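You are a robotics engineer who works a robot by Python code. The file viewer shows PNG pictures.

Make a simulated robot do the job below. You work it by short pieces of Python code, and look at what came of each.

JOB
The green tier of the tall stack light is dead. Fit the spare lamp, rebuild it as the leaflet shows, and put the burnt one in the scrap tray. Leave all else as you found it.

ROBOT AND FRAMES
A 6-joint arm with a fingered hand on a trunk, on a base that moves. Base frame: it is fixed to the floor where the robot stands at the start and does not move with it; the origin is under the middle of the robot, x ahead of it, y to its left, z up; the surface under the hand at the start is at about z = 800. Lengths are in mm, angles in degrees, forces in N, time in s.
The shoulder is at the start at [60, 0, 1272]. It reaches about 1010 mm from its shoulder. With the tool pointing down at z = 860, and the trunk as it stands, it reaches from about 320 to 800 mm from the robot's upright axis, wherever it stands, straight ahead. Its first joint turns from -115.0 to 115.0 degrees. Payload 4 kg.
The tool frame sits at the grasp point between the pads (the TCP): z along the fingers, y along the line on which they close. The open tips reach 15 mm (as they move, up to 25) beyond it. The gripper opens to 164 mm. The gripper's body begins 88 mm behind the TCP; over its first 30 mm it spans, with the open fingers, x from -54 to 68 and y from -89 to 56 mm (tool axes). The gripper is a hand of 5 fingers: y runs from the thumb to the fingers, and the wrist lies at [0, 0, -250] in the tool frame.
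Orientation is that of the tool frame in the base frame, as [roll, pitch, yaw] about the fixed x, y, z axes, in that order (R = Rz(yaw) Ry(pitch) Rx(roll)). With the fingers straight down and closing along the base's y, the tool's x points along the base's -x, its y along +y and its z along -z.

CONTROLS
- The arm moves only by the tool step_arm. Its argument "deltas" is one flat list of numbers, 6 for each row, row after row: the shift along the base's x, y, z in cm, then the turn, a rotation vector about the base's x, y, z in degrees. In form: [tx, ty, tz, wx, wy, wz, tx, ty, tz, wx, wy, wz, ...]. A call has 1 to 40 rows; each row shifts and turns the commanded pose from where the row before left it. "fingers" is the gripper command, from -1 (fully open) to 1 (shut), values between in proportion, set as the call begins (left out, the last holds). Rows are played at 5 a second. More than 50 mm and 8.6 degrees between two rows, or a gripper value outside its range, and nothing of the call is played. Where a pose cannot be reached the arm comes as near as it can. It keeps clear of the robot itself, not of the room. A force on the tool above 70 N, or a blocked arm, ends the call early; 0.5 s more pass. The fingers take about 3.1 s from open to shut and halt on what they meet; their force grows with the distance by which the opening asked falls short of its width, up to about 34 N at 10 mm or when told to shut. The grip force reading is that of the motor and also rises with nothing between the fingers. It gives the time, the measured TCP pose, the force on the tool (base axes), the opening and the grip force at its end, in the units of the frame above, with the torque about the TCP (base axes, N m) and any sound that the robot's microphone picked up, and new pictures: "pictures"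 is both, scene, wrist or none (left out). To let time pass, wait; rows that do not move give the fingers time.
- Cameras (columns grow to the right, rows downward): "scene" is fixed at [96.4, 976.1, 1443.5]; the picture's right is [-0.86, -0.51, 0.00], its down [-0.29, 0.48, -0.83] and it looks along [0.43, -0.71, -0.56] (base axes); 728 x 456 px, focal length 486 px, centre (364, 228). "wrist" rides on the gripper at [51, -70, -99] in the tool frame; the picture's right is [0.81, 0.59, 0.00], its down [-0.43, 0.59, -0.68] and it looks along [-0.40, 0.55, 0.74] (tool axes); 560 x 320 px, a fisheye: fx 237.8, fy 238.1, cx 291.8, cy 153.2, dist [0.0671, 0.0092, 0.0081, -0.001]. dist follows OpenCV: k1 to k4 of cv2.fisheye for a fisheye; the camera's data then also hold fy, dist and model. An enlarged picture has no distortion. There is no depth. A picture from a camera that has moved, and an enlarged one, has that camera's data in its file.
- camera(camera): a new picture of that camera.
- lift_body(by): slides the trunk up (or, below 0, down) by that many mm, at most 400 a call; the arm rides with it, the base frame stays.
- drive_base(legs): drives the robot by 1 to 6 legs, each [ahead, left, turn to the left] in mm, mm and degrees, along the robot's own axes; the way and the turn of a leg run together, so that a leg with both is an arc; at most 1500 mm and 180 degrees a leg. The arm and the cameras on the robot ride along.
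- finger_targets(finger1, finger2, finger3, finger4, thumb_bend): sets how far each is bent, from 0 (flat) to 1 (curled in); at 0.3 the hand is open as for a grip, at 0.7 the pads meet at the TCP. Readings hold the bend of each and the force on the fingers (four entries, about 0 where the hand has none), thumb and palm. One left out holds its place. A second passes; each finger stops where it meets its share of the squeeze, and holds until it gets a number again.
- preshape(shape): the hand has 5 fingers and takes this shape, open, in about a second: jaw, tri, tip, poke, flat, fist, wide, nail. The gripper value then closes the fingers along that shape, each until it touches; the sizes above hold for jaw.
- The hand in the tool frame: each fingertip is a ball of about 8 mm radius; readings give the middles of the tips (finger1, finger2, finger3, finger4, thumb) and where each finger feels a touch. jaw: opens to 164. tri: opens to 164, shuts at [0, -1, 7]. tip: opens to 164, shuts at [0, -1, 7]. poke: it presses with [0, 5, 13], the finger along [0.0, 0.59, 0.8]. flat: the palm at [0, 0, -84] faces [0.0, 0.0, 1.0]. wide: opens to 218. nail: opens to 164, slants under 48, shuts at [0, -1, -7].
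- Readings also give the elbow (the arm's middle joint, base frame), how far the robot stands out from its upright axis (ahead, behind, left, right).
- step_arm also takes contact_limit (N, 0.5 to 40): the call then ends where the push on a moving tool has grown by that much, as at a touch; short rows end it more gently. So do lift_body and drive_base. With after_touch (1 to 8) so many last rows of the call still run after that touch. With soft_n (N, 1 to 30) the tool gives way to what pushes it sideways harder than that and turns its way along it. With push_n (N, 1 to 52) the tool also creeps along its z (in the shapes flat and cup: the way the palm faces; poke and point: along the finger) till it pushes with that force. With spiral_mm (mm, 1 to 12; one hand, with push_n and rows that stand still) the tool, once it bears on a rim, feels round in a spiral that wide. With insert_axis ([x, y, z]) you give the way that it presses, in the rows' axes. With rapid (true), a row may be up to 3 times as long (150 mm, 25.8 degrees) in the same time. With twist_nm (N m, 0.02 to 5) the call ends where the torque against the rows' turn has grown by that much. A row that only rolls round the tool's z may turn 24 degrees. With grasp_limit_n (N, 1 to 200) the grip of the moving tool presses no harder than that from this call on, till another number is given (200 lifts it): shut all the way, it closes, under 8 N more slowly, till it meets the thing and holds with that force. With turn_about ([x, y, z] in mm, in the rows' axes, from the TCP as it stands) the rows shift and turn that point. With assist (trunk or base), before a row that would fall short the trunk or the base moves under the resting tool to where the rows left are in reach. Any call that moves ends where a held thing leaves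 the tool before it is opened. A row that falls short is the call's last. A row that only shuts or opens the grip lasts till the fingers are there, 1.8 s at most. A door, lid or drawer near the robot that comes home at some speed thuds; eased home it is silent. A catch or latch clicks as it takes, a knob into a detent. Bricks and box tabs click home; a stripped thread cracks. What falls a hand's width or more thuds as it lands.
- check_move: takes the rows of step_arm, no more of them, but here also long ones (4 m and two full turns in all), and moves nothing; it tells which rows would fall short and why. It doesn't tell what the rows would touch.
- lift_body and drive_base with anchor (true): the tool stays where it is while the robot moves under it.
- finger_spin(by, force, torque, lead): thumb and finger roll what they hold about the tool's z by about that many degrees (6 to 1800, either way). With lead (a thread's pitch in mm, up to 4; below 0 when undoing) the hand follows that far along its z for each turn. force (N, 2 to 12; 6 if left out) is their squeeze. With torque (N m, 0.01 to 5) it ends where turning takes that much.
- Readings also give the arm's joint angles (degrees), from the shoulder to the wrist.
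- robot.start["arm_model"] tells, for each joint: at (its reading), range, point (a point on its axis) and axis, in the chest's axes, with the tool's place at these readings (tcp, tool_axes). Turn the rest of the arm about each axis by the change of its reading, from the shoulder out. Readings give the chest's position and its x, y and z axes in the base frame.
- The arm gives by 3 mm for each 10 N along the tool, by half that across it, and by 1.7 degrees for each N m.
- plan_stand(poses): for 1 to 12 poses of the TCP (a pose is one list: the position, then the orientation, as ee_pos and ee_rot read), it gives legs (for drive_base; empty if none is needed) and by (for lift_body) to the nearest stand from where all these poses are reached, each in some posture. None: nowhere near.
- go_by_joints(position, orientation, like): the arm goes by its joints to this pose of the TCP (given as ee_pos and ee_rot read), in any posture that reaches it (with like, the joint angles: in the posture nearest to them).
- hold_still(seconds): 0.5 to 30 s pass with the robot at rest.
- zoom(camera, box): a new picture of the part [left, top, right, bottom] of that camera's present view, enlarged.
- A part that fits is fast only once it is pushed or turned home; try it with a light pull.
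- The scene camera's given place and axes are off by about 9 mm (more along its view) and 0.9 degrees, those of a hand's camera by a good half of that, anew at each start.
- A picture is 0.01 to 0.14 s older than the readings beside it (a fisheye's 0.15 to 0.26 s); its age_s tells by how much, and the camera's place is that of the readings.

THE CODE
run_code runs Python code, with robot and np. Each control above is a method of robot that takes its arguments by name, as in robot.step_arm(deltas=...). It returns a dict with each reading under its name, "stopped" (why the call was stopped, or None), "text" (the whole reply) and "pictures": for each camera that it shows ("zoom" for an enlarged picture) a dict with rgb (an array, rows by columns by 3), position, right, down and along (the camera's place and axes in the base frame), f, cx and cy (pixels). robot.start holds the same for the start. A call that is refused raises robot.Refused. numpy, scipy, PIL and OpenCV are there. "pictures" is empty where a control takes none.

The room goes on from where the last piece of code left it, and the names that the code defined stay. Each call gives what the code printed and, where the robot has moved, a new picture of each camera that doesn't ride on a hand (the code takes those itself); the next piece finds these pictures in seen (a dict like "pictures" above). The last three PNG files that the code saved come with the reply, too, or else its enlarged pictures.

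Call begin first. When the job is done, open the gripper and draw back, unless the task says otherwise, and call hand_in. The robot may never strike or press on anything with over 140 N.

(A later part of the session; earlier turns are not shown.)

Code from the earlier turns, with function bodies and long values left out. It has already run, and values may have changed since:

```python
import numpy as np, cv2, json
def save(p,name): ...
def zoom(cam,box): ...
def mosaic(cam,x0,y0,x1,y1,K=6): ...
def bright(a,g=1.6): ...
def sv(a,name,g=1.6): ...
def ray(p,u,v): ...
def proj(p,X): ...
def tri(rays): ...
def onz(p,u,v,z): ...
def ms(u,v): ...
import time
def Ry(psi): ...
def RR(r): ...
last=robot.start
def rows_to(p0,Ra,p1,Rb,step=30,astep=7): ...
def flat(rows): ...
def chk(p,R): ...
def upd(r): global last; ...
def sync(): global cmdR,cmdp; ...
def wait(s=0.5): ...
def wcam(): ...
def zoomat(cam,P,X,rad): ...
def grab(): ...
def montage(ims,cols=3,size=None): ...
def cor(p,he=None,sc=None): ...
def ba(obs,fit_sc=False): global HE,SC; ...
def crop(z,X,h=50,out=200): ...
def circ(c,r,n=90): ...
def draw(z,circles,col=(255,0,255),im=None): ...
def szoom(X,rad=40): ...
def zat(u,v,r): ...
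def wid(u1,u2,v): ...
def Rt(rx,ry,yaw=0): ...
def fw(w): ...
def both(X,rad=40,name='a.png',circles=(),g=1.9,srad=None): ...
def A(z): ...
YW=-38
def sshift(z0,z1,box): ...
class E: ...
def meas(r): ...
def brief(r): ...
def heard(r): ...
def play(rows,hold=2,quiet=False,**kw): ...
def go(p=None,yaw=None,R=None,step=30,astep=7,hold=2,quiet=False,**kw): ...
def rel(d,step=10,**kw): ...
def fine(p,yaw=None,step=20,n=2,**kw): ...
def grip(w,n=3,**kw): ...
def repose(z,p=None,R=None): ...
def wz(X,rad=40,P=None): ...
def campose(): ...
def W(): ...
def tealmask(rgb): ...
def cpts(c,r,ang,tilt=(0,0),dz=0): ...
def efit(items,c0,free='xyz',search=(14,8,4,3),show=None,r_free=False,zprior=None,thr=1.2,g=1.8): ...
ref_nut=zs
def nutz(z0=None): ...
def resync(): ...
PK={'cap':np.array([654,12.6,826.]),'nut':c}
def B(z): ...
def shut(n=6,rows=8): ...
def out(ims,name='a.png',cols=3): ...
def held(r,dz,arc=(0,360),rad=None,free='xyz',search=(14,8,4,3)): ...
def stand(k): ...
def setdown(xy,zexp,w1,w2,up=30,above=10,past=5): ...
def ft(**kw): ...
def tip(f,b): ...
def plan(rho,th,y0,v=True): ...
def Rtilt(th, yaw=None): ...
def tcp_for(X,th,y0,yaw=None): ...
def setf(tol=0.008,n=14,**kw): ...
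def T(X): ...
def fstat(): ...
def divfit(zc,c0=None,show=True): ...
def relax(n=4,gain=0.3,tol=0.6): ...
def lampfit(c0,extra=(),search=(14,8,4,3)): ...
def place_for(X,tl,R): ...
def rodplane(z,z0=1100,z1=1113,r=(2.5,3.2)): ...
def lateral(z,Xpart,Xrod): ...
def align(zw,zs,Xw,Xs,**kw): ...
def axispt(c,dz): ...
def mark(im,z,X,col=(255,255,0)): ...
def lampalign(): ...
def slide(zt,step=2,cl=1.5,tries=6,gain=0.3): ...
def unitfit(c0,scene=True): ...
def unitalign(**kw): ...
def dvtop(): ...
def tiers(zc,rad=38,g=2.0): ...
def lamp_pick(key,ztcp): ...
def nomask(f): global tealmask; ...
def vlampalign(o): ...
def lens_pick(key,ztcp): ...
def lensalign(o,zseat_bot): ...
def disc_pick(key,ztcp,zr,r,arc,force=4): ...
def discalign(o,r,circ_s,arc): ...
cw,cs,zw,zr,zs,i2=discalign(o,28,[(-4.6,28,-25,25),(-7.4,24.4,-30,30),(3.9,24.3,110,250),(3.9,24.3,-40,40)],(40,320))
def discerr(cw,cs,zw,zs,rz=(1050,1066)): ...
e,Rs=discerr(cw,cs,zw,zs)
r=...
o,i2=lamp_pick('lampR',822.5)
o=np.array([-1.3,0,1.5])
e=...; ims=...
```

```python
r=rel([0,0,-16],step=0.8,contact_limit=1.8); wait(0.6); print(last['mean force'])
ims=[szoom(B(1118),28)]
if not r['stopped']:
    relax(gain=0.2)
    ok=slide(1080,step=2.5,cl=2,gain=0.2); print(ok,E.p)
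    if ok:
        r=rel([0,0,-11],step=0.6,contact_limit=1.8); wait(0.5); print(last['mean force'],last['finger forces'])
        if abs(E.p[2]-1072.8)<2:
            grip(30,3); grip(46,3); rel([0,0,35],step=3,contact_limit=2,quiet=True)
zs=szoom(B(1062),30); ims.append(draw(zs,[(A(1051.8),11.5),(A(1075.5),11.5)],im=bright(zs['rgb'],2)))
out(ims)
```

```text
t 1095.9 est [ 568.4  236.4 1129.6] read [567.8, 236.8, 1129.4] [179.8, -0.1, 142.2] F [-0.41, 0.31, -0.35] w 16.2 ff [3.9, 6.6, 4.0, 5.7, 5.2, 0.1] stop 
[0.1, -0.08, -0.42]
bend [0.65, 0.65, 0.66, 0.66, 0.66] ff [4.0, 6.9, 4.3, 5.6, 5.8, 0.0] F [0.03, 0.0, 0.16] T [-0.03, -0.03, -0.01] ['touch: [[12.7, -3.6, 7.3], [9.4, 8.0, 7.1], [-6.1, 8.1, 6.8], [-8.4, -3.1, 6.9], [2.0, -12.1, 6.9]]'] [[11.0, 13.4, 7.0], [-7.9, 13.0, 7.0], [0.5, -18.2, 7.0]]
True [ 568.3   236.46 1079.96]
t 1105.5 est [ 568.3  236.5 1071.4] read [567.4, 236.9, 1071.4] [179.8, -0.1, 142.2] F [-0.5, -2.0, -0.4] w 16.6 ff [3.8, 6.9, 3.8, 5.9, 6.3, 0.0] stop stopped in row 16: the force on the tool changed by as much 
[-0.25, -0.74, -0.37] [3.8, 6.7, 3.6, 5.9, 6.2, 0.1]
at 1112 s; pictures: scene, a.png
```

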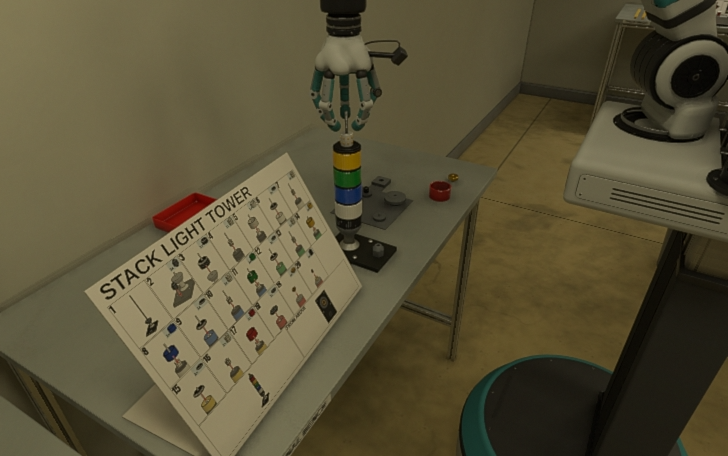

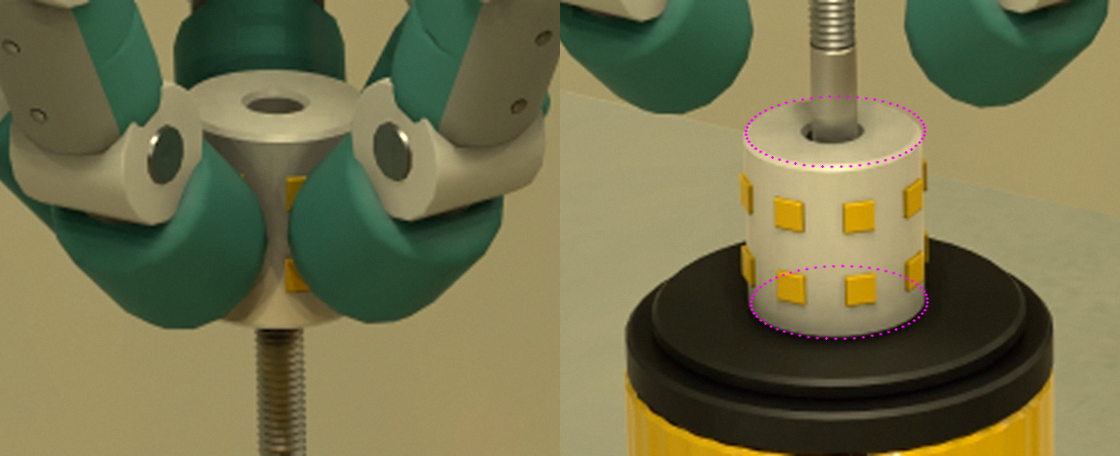

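```python
go(B(1165),YW,step=15,quiet=True)
o,ims=lens_pick('red',829)
go([490,-60,1165],YW,quiet=True); go(B(1165)-[*o[:2],0],YW,step=25,quiet=True); W()
go(B(1150)-[*o[:2],0],YW,step=6,quiet=True)
r=go(B(1087)-[*o[:2],0],YW,step=4,contact_limit=2,hold=3); assert not r['stopped']
e,i2=lensalign(o,1043); out(ims+i2)
```

```text
lens at [486.38 -80.04 831.  ] (72, 74)
w 52.1 ff [4.7, 4.4, 3.9, 5.1, 3.7, 0.0] F [0.02, -0.01, 0.03] ['touch: [[26.9, -9.1, 7.5], [17.6, 22.6, 6.7], [-15.5, 21.9, 7.4], [-26.1, -8.1, 6.6], [0.9, -27.2, 6.1]]'] [[31.8, -10.6, 6.5], [20.7, 27.2, 7.4], [-19.4, 26.0, 7.2], [-32.3, -9.5, 7.3], [-0.4, -34.0, 6.1]]
in hand [-0.56 -0.38  2.6 ] [] (41, 41)
t 1142.1 est [ 566.6  236.3 1087.4] read [565.8, 236.0, 1088.8] [179.9, 0.1, 142.2] F [-0.1, 0.11, -0.46] w 53.1 ff [4.6, 4.7, 3.8, 4.3, 4.1, 0.0] stop 
wrist [ 565.96  235.61 1090.21    0.13   -0.84    0.  ] (76, 79)
seat w [ 566.86  235.92 1042.2 ] (26, 26)
scene [ 568.71  230.73 1090.18] (62, 62)
seat s [ 567.01  235.76 1043.  ] (56, 60)
lat -0.1 -1.28 err [-1.23 -0.46]
at 1142 s; pictures: scene, a.png
```

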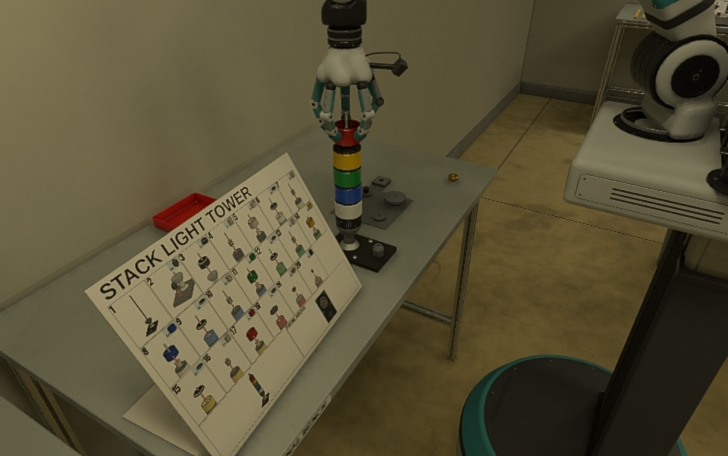

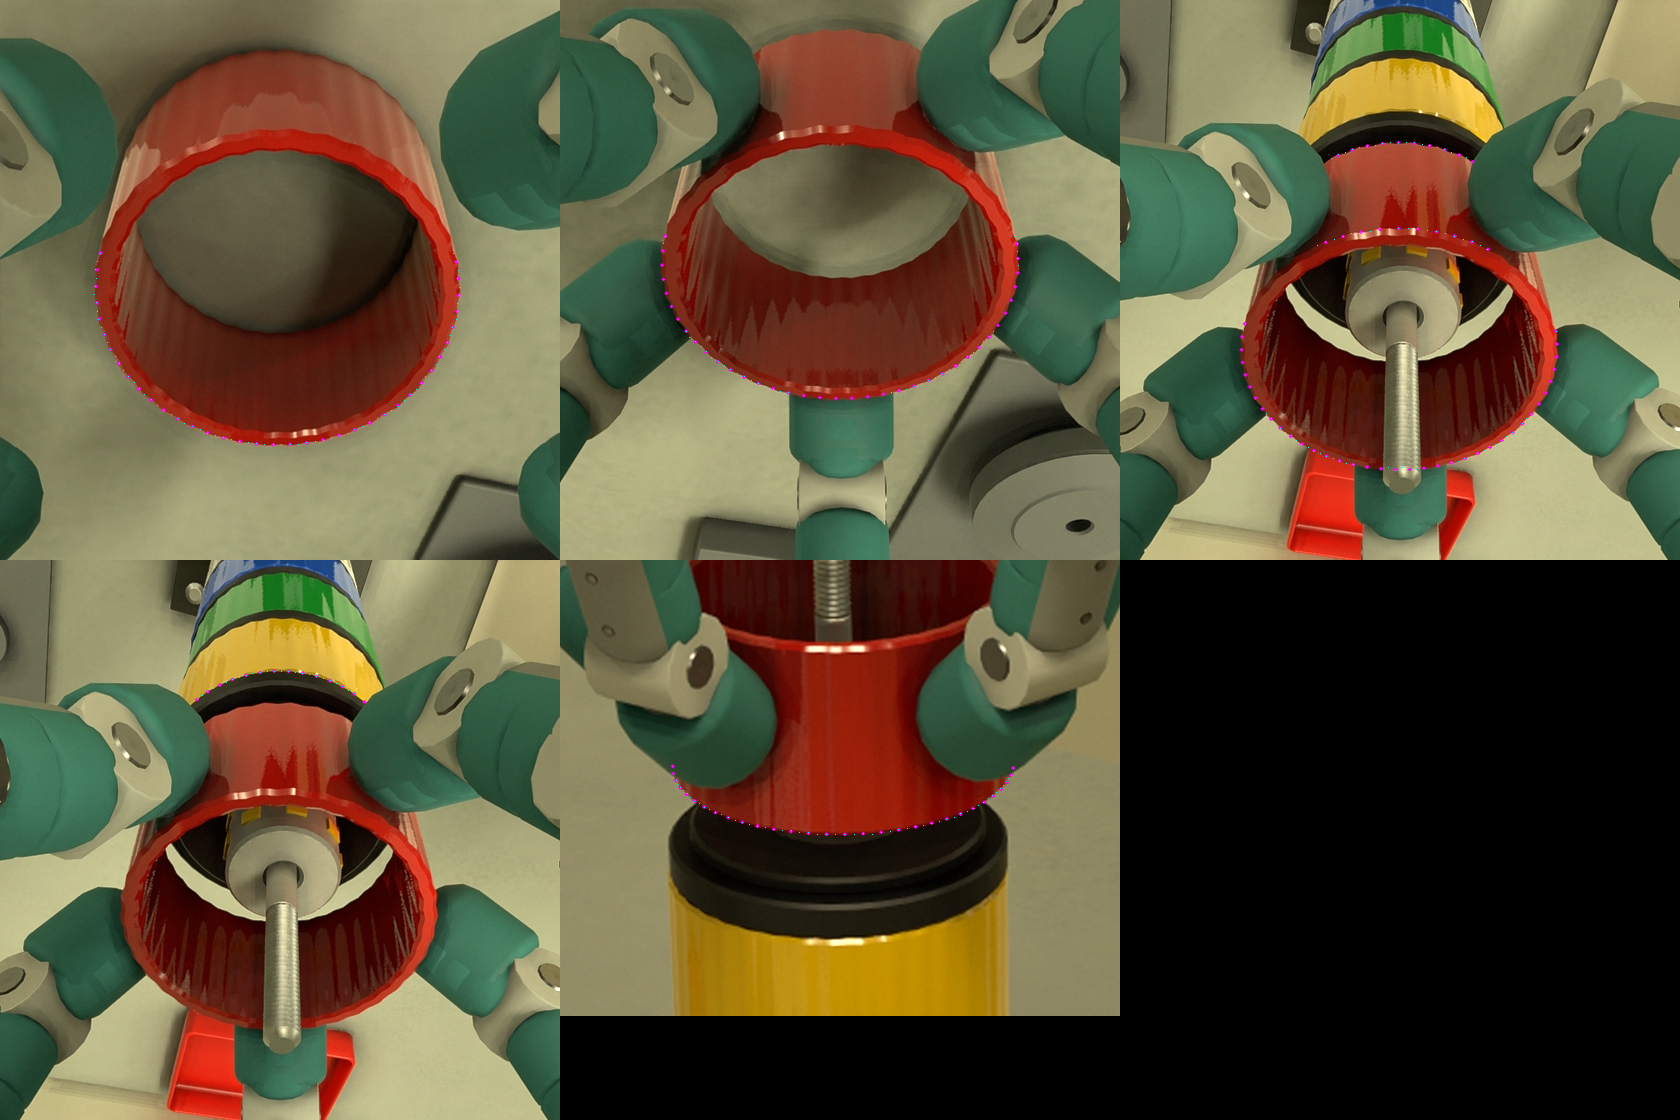

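```python
rel([-e[0],-e[1],-3],quiet=True)
r=rel([0,0,-11],step=0.6,contact_limit=2); wait(0.5); print(last['mean force'])
ims=[tiers(1063)]
if r['stopped'] and abs(E.p[2]-1076.8)<1.8:
    grip(60,3); grip(74,3); rel([0,0,35],step=4,contact_limit=2,quiet=True)
    ims+=[tiers(1063),wz(B(1063),45)]
out(ims)
```

```text
t 1146.8 est [ 567.6  236.6 1075.9] read [566.8, 237.3, 1075.9] [-180.0, 0.1, 142.2] F [0.2, -0.1, 1.3] w 53.1 ff [4.4, 4.5, 4.0, 4.0, 4.2, 0.1] stop stopped in row 17: the force on the tool changed by as much 
[-0.28, 0.28, 0.75]
at 1152 s; pictures: scene, a.png
```

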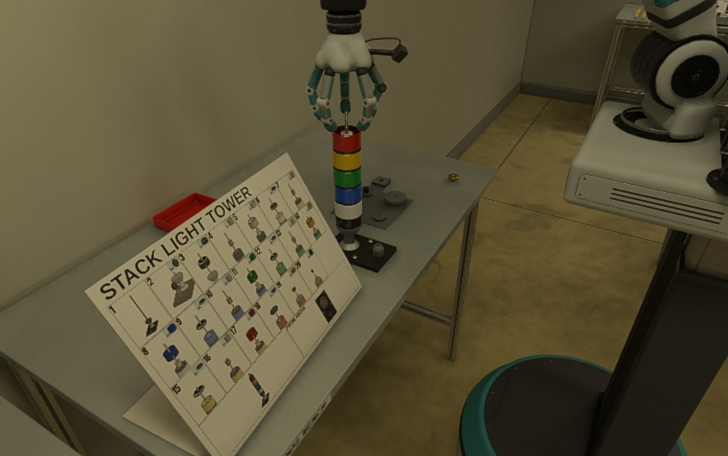

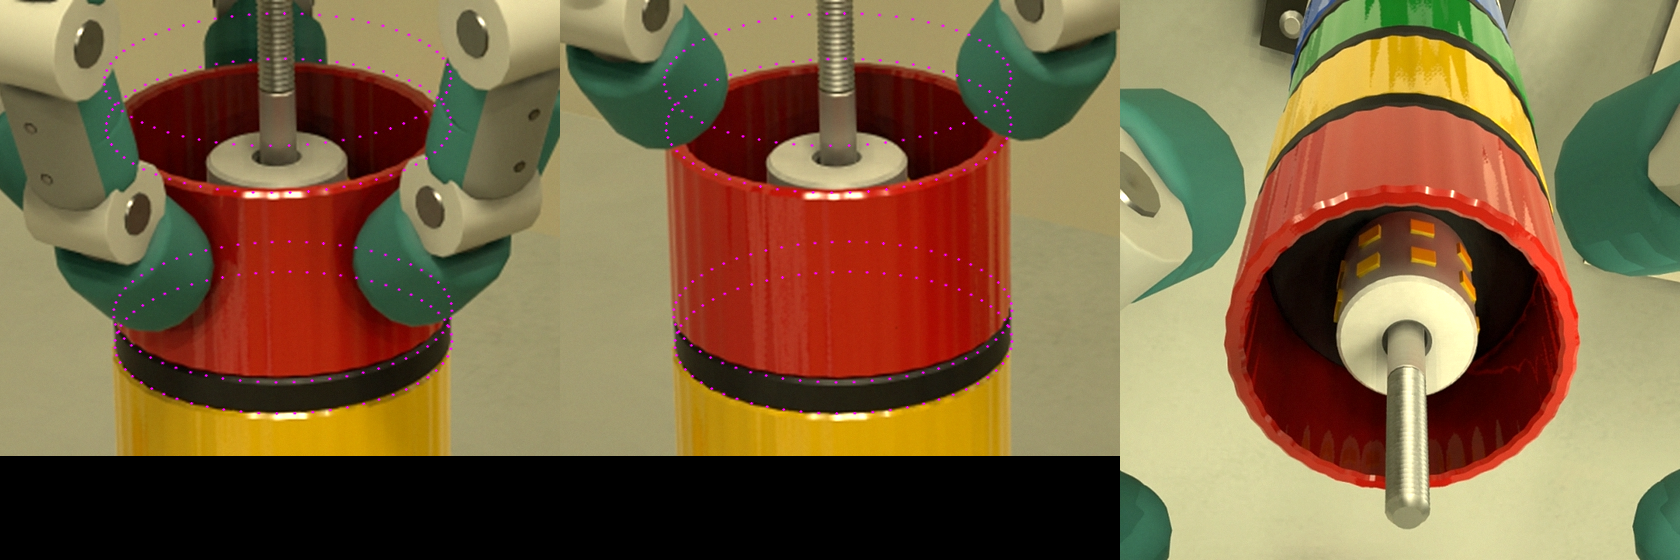

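```python
o,ims=disc_pick('cover',825.3,822.6,27.85,(0,360),force=5)
go([569,40,1160],YW,quiet=True); go(B(1160)-[*o[:2],0],YW,step=25,quiet=True); W()
go(B(1140)-[*o[:2],0],YW,step=5,hold=3)
cw,cs,zw,zr,zs,i2=discalign(o,27.85,[(-8,28,-25,25),(0,27.8,-35,35),(2.6,3.6,0,360)],(0,360))
zr=wz(A(1070),18); Rw,r1=rodplane(zr,1076,1080,(2.8,3.2)); print(Rw,r1)
out(ims+i2[:2]+[zr])
```

```text
disc at [569.97  11.13 823.56] (112, 126)
w 49.1 ff [6.2, 4.5, 6.3, 3.6, 5.3, 0.0] F [0.0, 0.09, 0.32] ['touch: [[24.2, -8.2, 7.2], [16.6, 21.7, 7.5], [-15.6, 22.1, 7.5], [-26.9, -9.6, 5.7], [-1.2, -27.2, 7.3]]'] [[30.8, -10.7, 7.5], [20.0, 26.6, 6.4], [-19.4, 26.0, 7.9], [-32.5, -10.3, 6.1], [-0.4, -32.6, 6.7]]
in hand [-1.08 -0.61 -1.96] [] (56, 60)
t 1175.7 est [ 567.4  236.7 1140.1] read [567.4, 236.9, 1140.3] [179.8, -0.1, 142.1] F [-0.21, -0.15, -0.42] w 49.0 ff [5.3, 4.8, 6.5, 3.6, 6.1, 0.1] stop 
wrist [ 566.79  236.15 1137.44    0.53   -1.88    0.  ] rel [-0.89 -0.4  -2.68] (59, 65)
scene [ 566.08  239.82 1137.94] (54, 84)
[ 566.59  236.   1110.  ] 3.049999999999999
at 1176 s; pictures: scene, a.png
```

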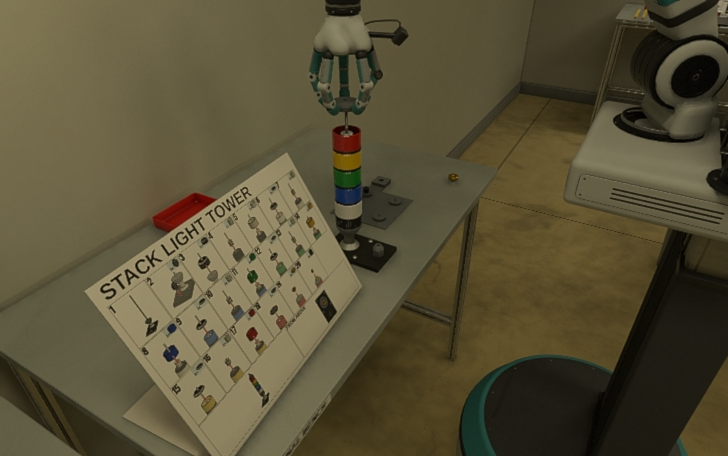

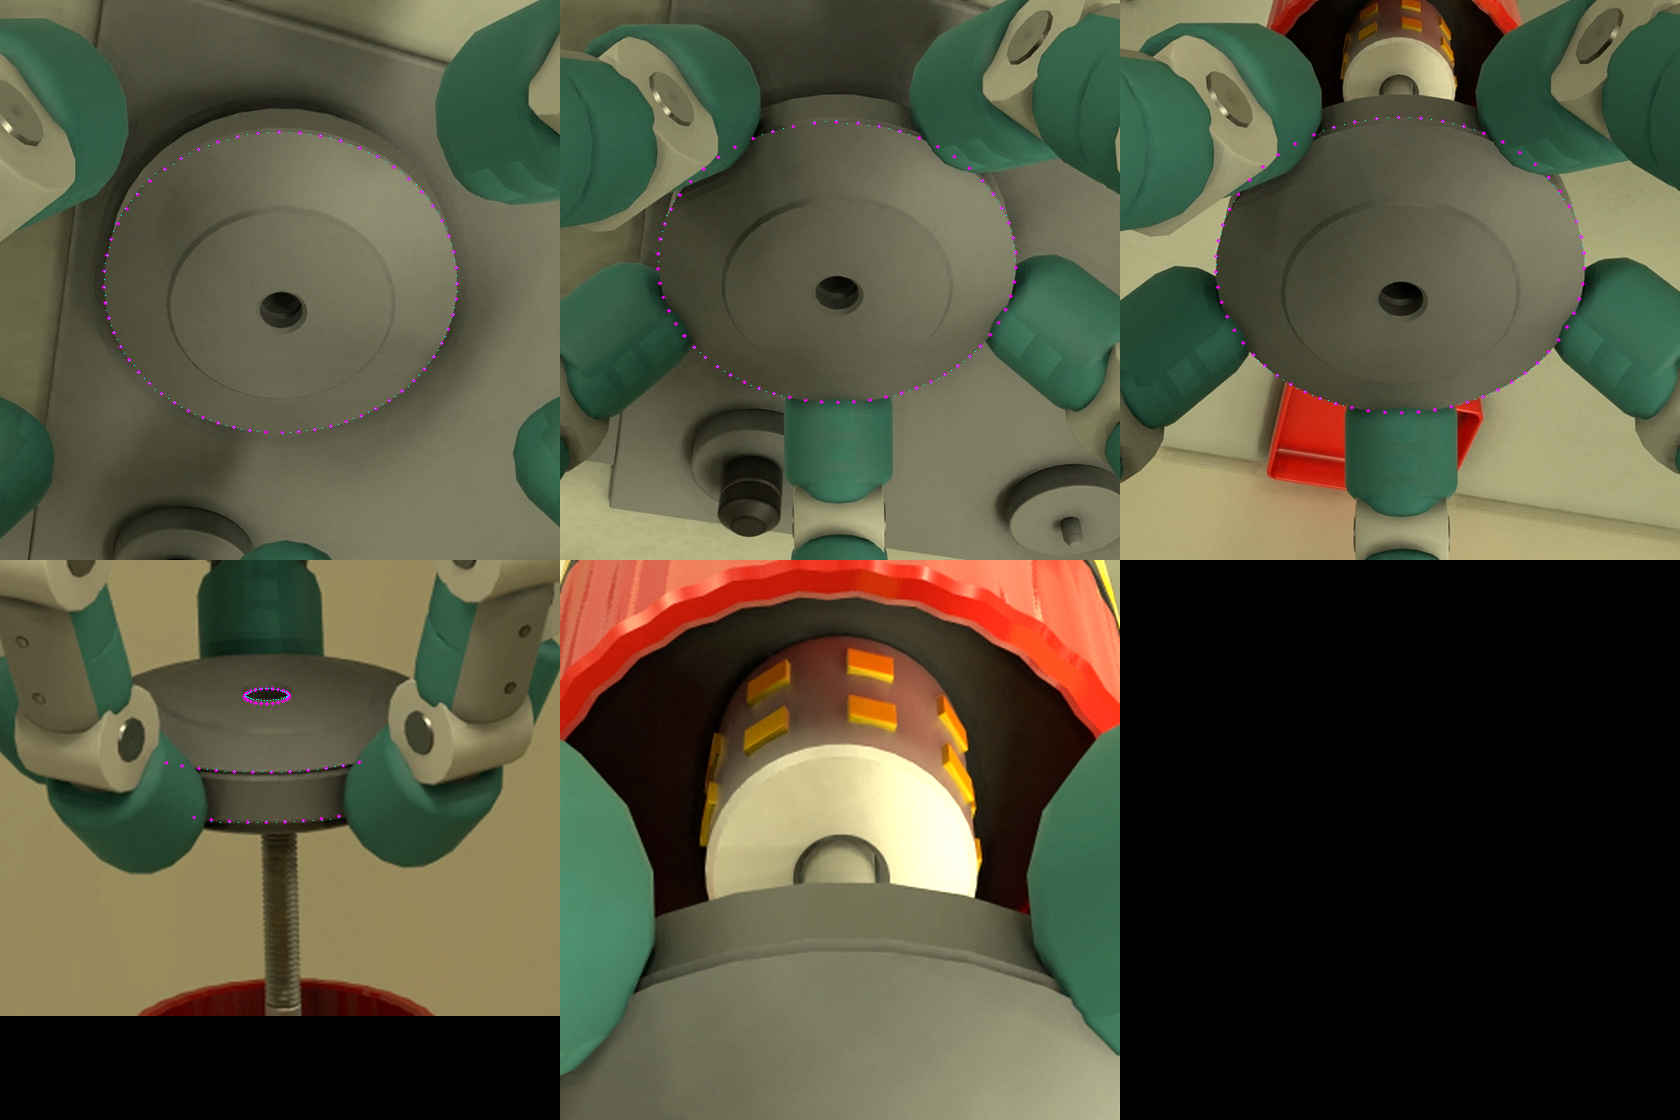

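```python
Rw=onz(cor(zr),278,305,1077); Rs,r2=rodplane(zs,1096,1108)
n1,e1=lateral(zw,axispt(cw,-8),Rw); n2,e2=lateral(zs,cs,Rs)
e=np.linalg.solve(np.array([n1,n2]),[e1,e2]); print(Rw,Rs,e1,e2,e)
assert np.linalg.norm(e)<2.5
rel([-e[0],-e[1],-3],quiet=True,hold=3)
cw,cs,zw,zr,zs,i2=discalign(o,27.85,[(-8,28,-25,25),(0,27.8,-35,35),(2.6,3.6,0,360)],(0,360)); print('scene lateral now',lateral(zs,cs,Rs)[1])
r=rel([0,0,-20],step=0.8,contact_limit=1.8); wait(0.6); print(last['mean force'])
ims=[szoom(B(1115),38)]
if not r['stopped']:
    relax(gain=0.2)
    ok=slide(1100,step=2.5,cl=2,gain=0.2); print(ok,E.p)
    if ok:
        r=rel([0,0,-12],step=0.6,contact_limit=2); wait(0.5); print(last['mean force'],last['finger forces'])
        ims.append(tiers(1082))
out(ims)
```

```text
[ 564.93  235.47 1077.  ] [ 566.61  236.2  1110.  ] 0.13769503911051445 1.5249474246358712 [1.45 0.56]
wrist [ 565.19  235.36 1134.28    0.53   -1.85    0.  ] rel [-0.89 -0.41 -2.7 ] (60, 65)
scene [ 565.87  237.05 1134.8 ] (57, 84)
scene lateral now -0.16307947154024607
t 1182.2 est [ 566.1  235.7 1116.9] read [566.4, 235.5, 1116.0] [179.8, 0.0, 142.1] F [0.16, -0.1, -0.37] w 49.9 ff [5.3, 5.4, 6.5, 4.0, 6.2, 0.0] stop 
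[0.18, 0.03, -0.52]
bend [0.58, 0.58, 0.58, 0.57, 0.58] ff [5.7, 5.1, 6.2, 3.8, 5.8, 0.0] F [0.07, -0.39, -0.3] T [0.02, -0.01, 0.02] ['touch: [[26.2, -8.1, 7.5], [18.0, 22.3, 7.5], [-16.1, 21.5, 7.2], [-27.4, -10.3, 6.4], [-1.2, -27.1, 6.7]]'] [[20.3, 26.8, 7.5], [-20.2, 25.4, 6.9], [0.2, -32.8, 6.9]]
True [ 566.13  235.73 1099.83]
t 1189.2 est [ 566.1  235.7 1091.7] read [566.6, 236.0, 1091.7] [179.9, -0.1, 142.1] F [-1.3, 0.3, 1.7] w 48.6 ff [5.4, 4.3, 4.5, 3.4, 4.7, 0.1] stop stopped in row 16: the force on the tool changed by as much 
[-1.63, 1.16, 0.66] [6.3, 4.2, 5.5, 3.0, 4.5, 0.0]
at 1190 s; pictures: scene, a.png
```

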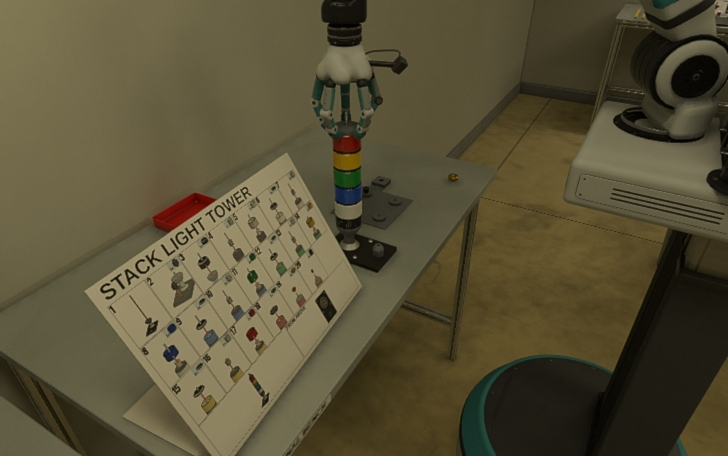

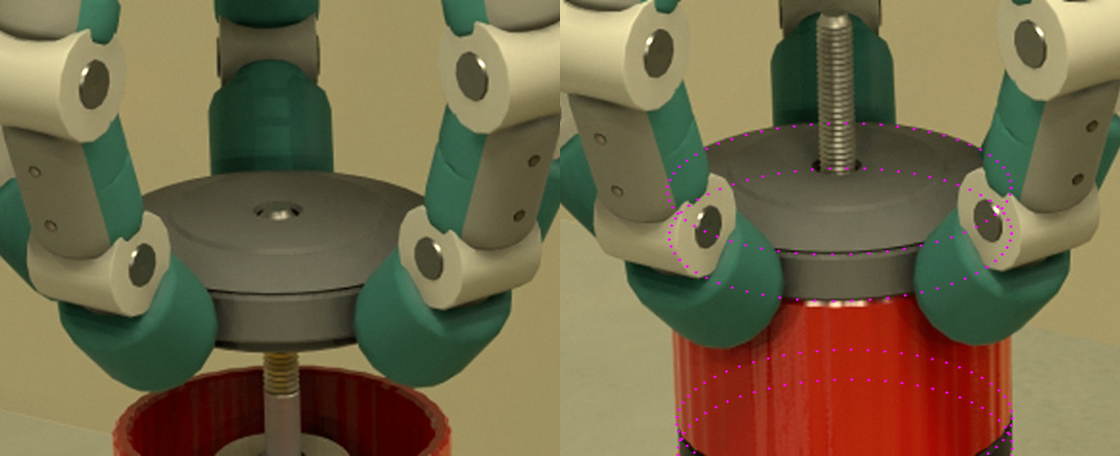

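```python
grip(60,3); grip(74,3); rel([0,0,40],step=4,contact_limit=2,quiet=True)
ims=[tiers(1075),wz(B(1080),45)]
go(B(1165),YW,step=15,quiet=True); X=PK['nut']; go([X[0],X[1],1100],YW,quiet=True); go([X[0],X[1],900],YW,quiet=True)
upd(robot.step_arm(deltas=[0]*6,grasp_limit_n=20)); upd(robot.preshape(shape='tip')); grip(48,6); W()
go([X[0],X[1],848],YW,step=10,hold=3,quiet=True)
z=wz([X[0],X[1],812],32); c=efit([(z,[(0,13.98,0,360)])],[X[0],X[1],814.5],'xyz',zprior=(814.5,0.5)); print('nut',c,efit.info); ims+=efit.ims
assert efit.info[0]>70
r=go([c[0],c[1],824],YW,step=3,contact_limit=2,quiet=True); assert not r['stopped']
r=go([c[0],c[1],817.2],YW,step=0.8,contact_limit=1.5)
if r['stopped']: rel([0,0,0.7])
shut(7,rows=9)
rel([0,0,15],step=2,quiet=True)
z=wz(E.p+[0,0,-3],28); c=nomask(lambda: efit([(z,[(0,13.98,0,360)])],E.p+[0,0,-2.5],'xyzab',search=(12,6,4,3))); print('in hand',c[:3]-E.p,c[3:5],efit.info); ims+=efit.ims
out(ims,cols=2)
```

```text
nut [ 488.38 -180.83  814.67] (116, 128)
t 1213.8 est [ 488.5 -180.8  817.1] read [489.0, -180.6, 816.6] [179.8, 0.2, 142.2] F [-0.22, -0.17, 0.02] w 48.3 ff [0.0, 0.0, 0.0, 0.0, 0.1, 0.1] stop 
w 21.5 ff [0.0, 4.5, 3.9, 0.0, 6.9, 0.0] F [0.06, 0.14, 0.25] ['touch: [-, [8.0, 10.9, 6.0], [-8.3, 11.4, 7.4], -, [-0.5, -13.7, 7.0]]'] [[88.7, -28.9, 5.1], [10.8, 16.4, 6.6], [-12.3, 15.8, 6.6], [-90.0, -30.0, 5.0], [0.1, -17.8, 7.3]]
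in hand [-0.38  0.19 -1.51] [-0.75 -0.86] (91, 119)
at 1219 s; pictures: scene, a.png
```

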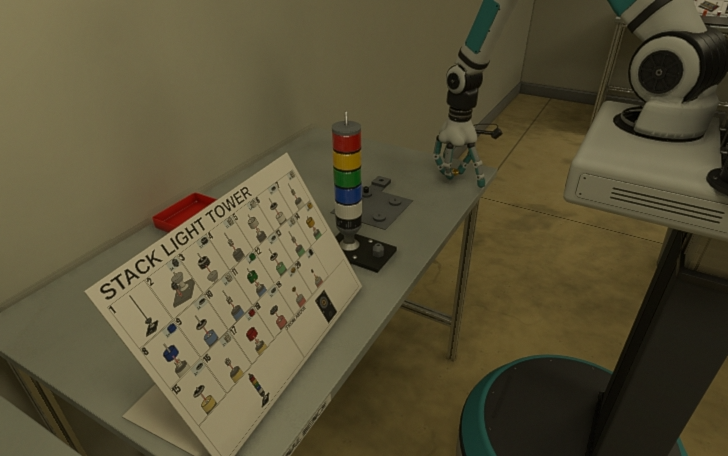

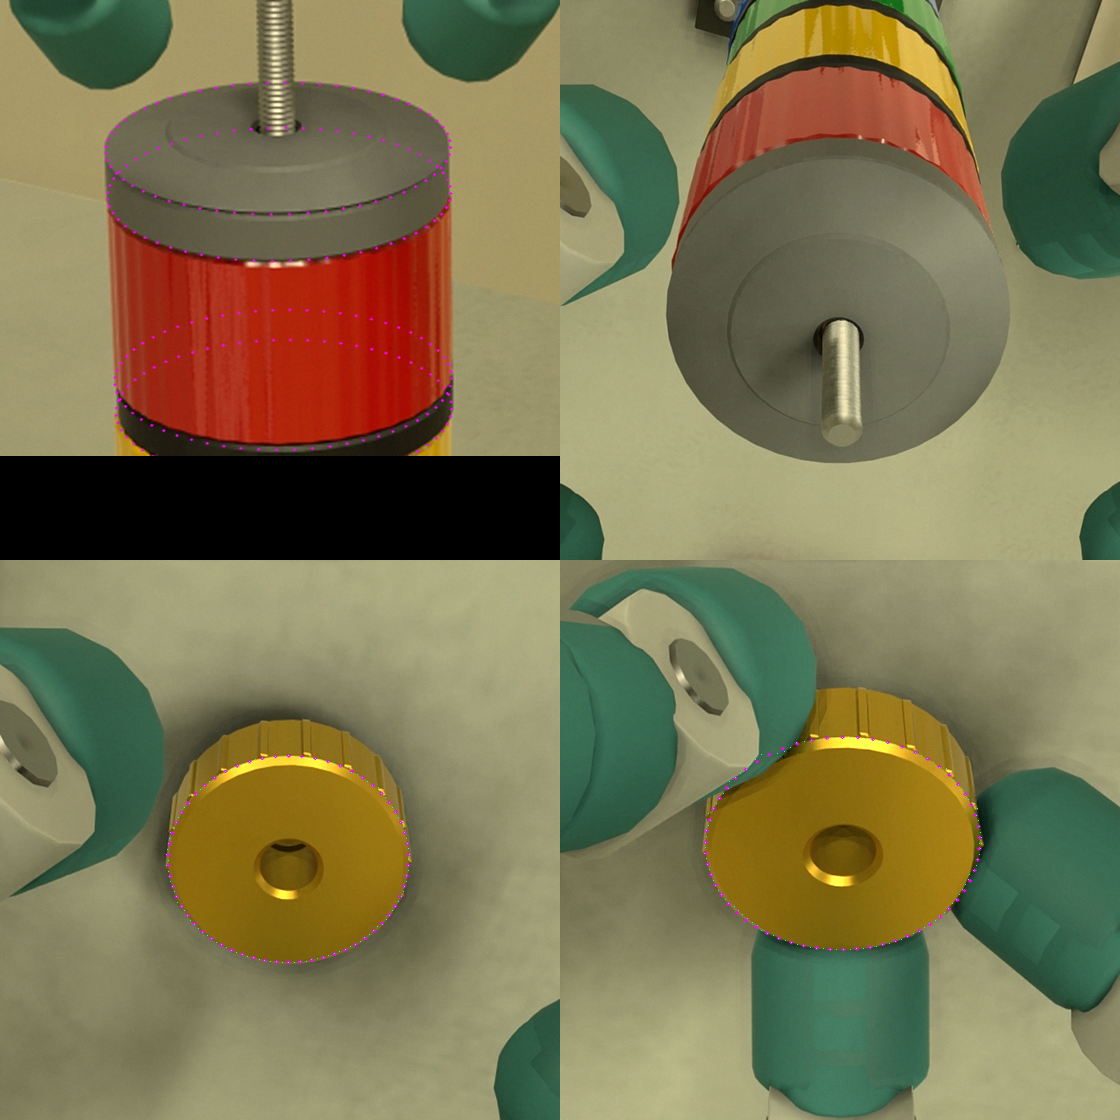

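```python
o=np.array([-0.2,0.2,-1.8])
go([500,-100,1160],YW,quiet=True); go(B(1160)-[*o[:2],0],YW,step=25,quiet=True); W()
go(B(1141)-[*o[:2],0],YW,step=5,hold=3)
def nutalign():
    c0=E.p+o; P=W(); zw=wz(c0,26,P); zr=wz(A(1096),20,P); zs=szoom(c0-[0,0,16],26)
    cw=efit([(zw,[(0,13.98,-200,10),(0,13.98,75,160),(0.8,3.9,0,360)])],c0,'xyzab',search=(10,6,3,2.5)); iw=efit.ims[0]; print('wrist',cw,'rel',cw[:3]-E.p,efit.info)
    Rw,r1=rodplane(zr,1094,1100,(2.7,3.2)); Rs,r2=rodplane(zs,1098,1112)
    n1,e1=lateral(zw,axispt(cw,-10),Rw); print('wrist lateral',e1,Rw,r1)
    ir=bright(zr['rgb']); mark(ir,zr,Rw-[0,0,13]); is_=bright(zs['rgb'],2.2); mark(is_,zs,Rs); mark(is_,zs,np.r_[Rs[:2],cw[2]+0.8])
    return cw,zs,Rs,n1,e1,[iw,ir,is_]
cw,zs,Rs,n1,e1,ims=nutalign(); out(ims)
```

```text
t 1227.7 est [ 566.3  236.2 1140.9] read [565.5, 237.5, 1140.6] [-180.0, 0.0, 142.2] F [-0.07, 0.0, -0.7] w 21.7 ff [0.0, 4.3, 4.3, 0.1, 7.2, 0.0] stop 
wrist [ 564.67  236.12 1141.25    0.2     0.61    0.  ] rel [-1.18 -0.38 -0.21] (80, 103)
wrist lateral 1.2759669540296201 [ 566.74  235.46 1110.  ] 3.049999999999999
at 1228 s; pictures: scene, a.png
```

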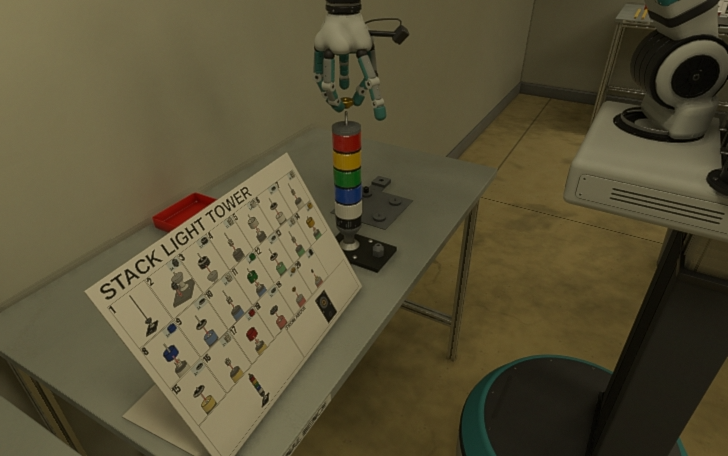

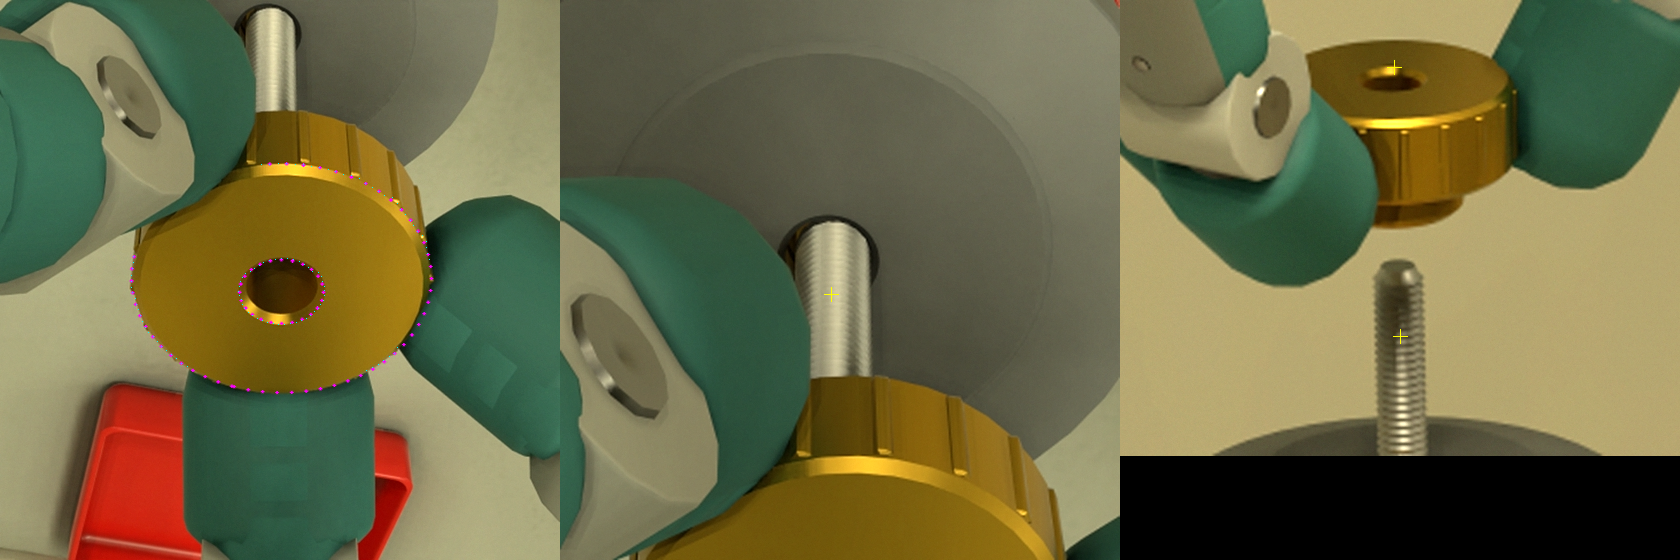

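```python
n2,e2=lateral(zs,onz(cor(zs),1394-1120+84,79,1140.5),Rs)
e=np.linalg.solve(np.array([n1,n2]),[e1,e2]); print(e1,e2,e)
rel([-e[0],-e[1],-2],quiet=True,hold=3)
cw,zs,Rs,n1,e1,ims=nutalign()
r=rel([0,0,-16],step=0.8,contact_limit=1.8); wait(0.6); print(last['mean force'])
if not r['stopped']:
    relax(gain=0.2)
    r=rel([0,0,-12],step=0.7,contact_limit=2); wait(0.6); print(last['mean force'])
out([ims[2],szoom(B(1108),26),wz(B(1110),30)])
```

```text
1.2759669540296201 0.019164604166470072 [-0.71  1.13]
wrist [ 565.59  235.21 1138.92    0.23    0.06    0.  ] rel [-1.13 -0.22 -0.34] (84, 103)
wrist lateral -0.19941497151222481 [ 566.66  235.77 1110.  ] 2.999999999999999
t 1233.4 est [ 566.7  235.6 1123.2] read [566.5, 237.0, 1122.7] [-180.0, 0.0, 142.2] F [-0.09, 0.0, -0.29] w 22.1 ff [0.1, 4.9, 3.3, 0.0, 6.9, 0.1] stop 
[-0.21, 0.09, -0.33]
bend [0.27, 0.64, 0.64, 0.27, 0.65] ff [0.1, 4.8, 3.3, 0.1, 6.5, 0.1] F [-0.41, -0.07, -0.74] T [0.0, -0.05, -0.02] ['touch: [-, [7.9, 11.5, 6.9], [-8.7, 11.3, 6.9], -, [-0.3, -13.9, 7.6]]'] [[11.1, 16.1, 7.0], [-11.5, 16.3, 6.4], [-0.3, -19.5, 7.0]]
t 1238.5 est [ 566.7  235.6 1111.9] read [566.1, 235.4, 1111.9] [-180.0, 0.0, 142.2] F [-1.8, -1.4, -2.1] w 21.8 ff [0.0, 4.3, 3.3, 0.0, 7.6, 0.1] stop stopped in row 17: the force on the tool changed by as much 
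[-1.11, -0.8, -1.9]
at 1239 s; pictures: scene, a.png
```

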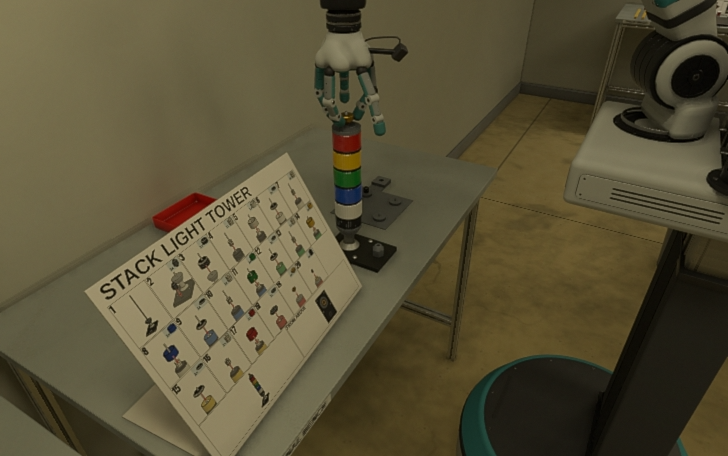

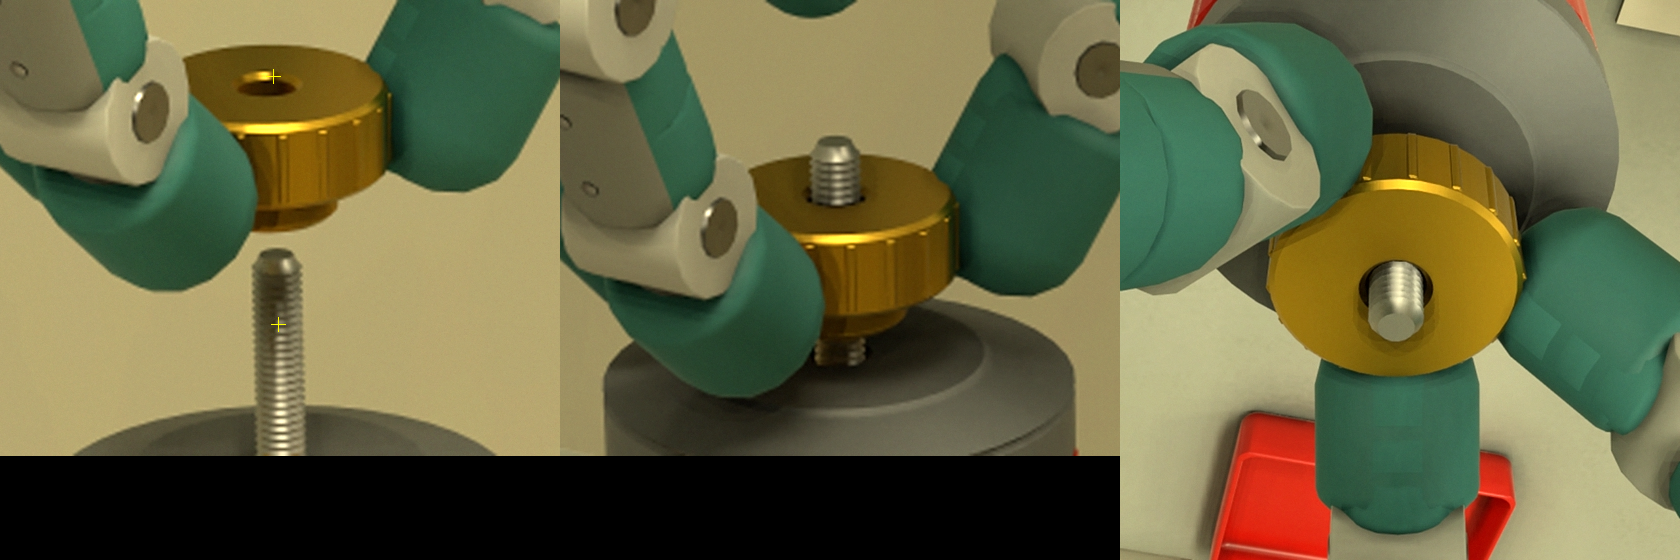

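```python
relax(gain=0.2)
t0=time.time()
r=upd(robot.finger_spin(by=1440,force=8,lead=1.0,torque=0.1)); print(r['text'][-160:], r['ee_pos'], r['ee_rot'],r['gripper_width'],time.time()-t0); heard(r)
resync(); print(E.p)
zs=szoom(A(1103),22); out([bright(zs['rgb'],2.2),bright(ref_nut['rgb'],2.2)])
```

```text
bend [0.27, 0.64, 0.64, 0.27, 0.65] ff [0.1, 5.1, 4.5, 0.1, 7.1, 0.1] F [-0.22, 0.15, -0.16] T [-0.01, 0.0, 0.04] ['touch: [-, [7.8, 11.1, 6.6], [-8.0, 11.8, 6.6], -, [0.7, -13.7, 6.3]]'] [[10.0, 15.9, 6.7], [-12.0, 16.6, 6.8], [0.7, -18.9, 6.9]]
349.0, 308.0]
chest position: [1.4, 1.5, 1213.8]
chest axes: [[1.0, 0.0, -0.0014], [0.0, 1.0, -0.0017], [0.0014, 0.0017, 1.0]]
fingers rolled: 1080.0
strokes: 7 [566.7, 235.5, 1108.5] [179.8, 0.3, -38.9] 30.8 141.14418411254883
[ 566.51  234.78 1108.53]
at 1306 s; pictures: scene, a.png
```

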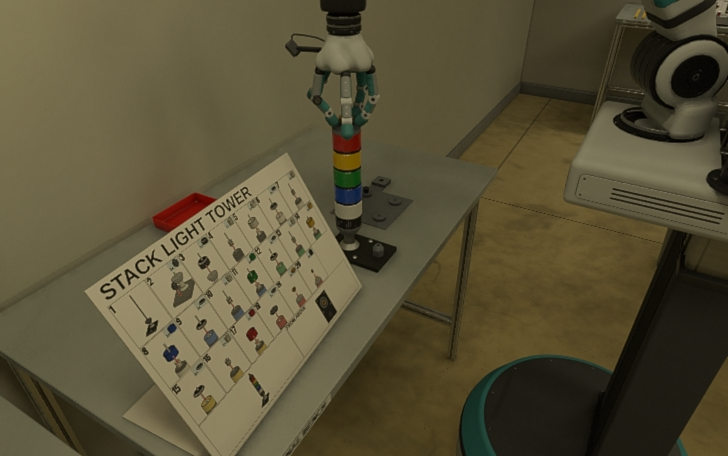

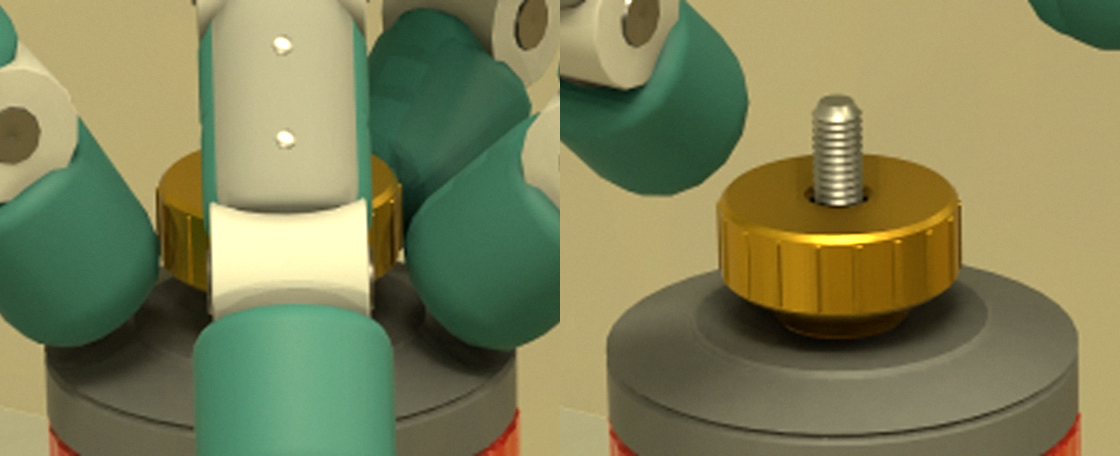

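```python
print(last['text'])
t0=time.time()
r=upd(robot.finger_spin(by=1080,force=8,lead=1.0,torque=0.1)); print(r['text'][-200:], r['ee_pos'], r['ee_rot'],r['gripper_width'],time.time()-t0); heard(r)
resync(); print(E.p,last['joint angles'])
zs=szoom(A(1103),22); out([bright(zs['rgb'],2.2),bright(ref_nut['rgb'],2.2)])
```

```text
time: 1306.1
ee_pos: [566.7, 235.5, 1108.5]
ee_rot: [179.8, 0.3, -38.9]
wrist_force: [0.4, 0.0, -0.3]
mean force: [0.32, -0.18, -0.64]
torque: [0.03, 0.02, -0.02]
gripper_width: 30.8
finger_force: 0.0
shape: tip
bend: [0.03, 0.62, 0.62, 0.0, 0.62]
finger forces: [0.0, 0.0, 0.0, 0.0, 0.0, 0.0]
fingertips: [[109.8, -35.8, -7.6], [14.0, 19.3, 5.8], [-14.0, 19.0, 7.1], [-113.1, -36.5, -11.6], [0.0, -23.1, 6.0]]
joint angles: [-24.8, 24.7, 0.0, 93.7, 0.3, 61.8, 153.5]
elbow: [227.3, 74.3, 1517.8]
trunk travel left (down, up): [-741.0, 249.0]
robot x, y, heading: [-1.5, -2.5, -0.2]
stands out: [687.0, 308.0, 349.0, 308.0]
chest position: [1.4, 1.5, 1213.8]
chest axes: [[1.0, 0.0, -0.0014], [0.0, 1.0, -0.0017], [0.0014, 0.0017, 1.0]]
fingers rolled: 1080.0
strokes: 7
position: [1.4, 1.5, 1213.8]
chest axes: [[1.0, 0.0, -0.0014], [0.0, 1.0, -0.0017], [0.0014, 0.0017, 1.0]]
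fingers rolled: 684.0
strokes: 7
stopped: the twist at the wrist rose to the torque asked for [567.5, 235.0, 1106.9] [179.4, -0.1, -2.3] 33.8 330.7613139152527
[ 566.53  235.24 1107.9 ] [-25.1, 24.8, 0.0, 93.7, -0.7, 61.6, 117.8]
at 1371 s; pictures: scene, a.png
```

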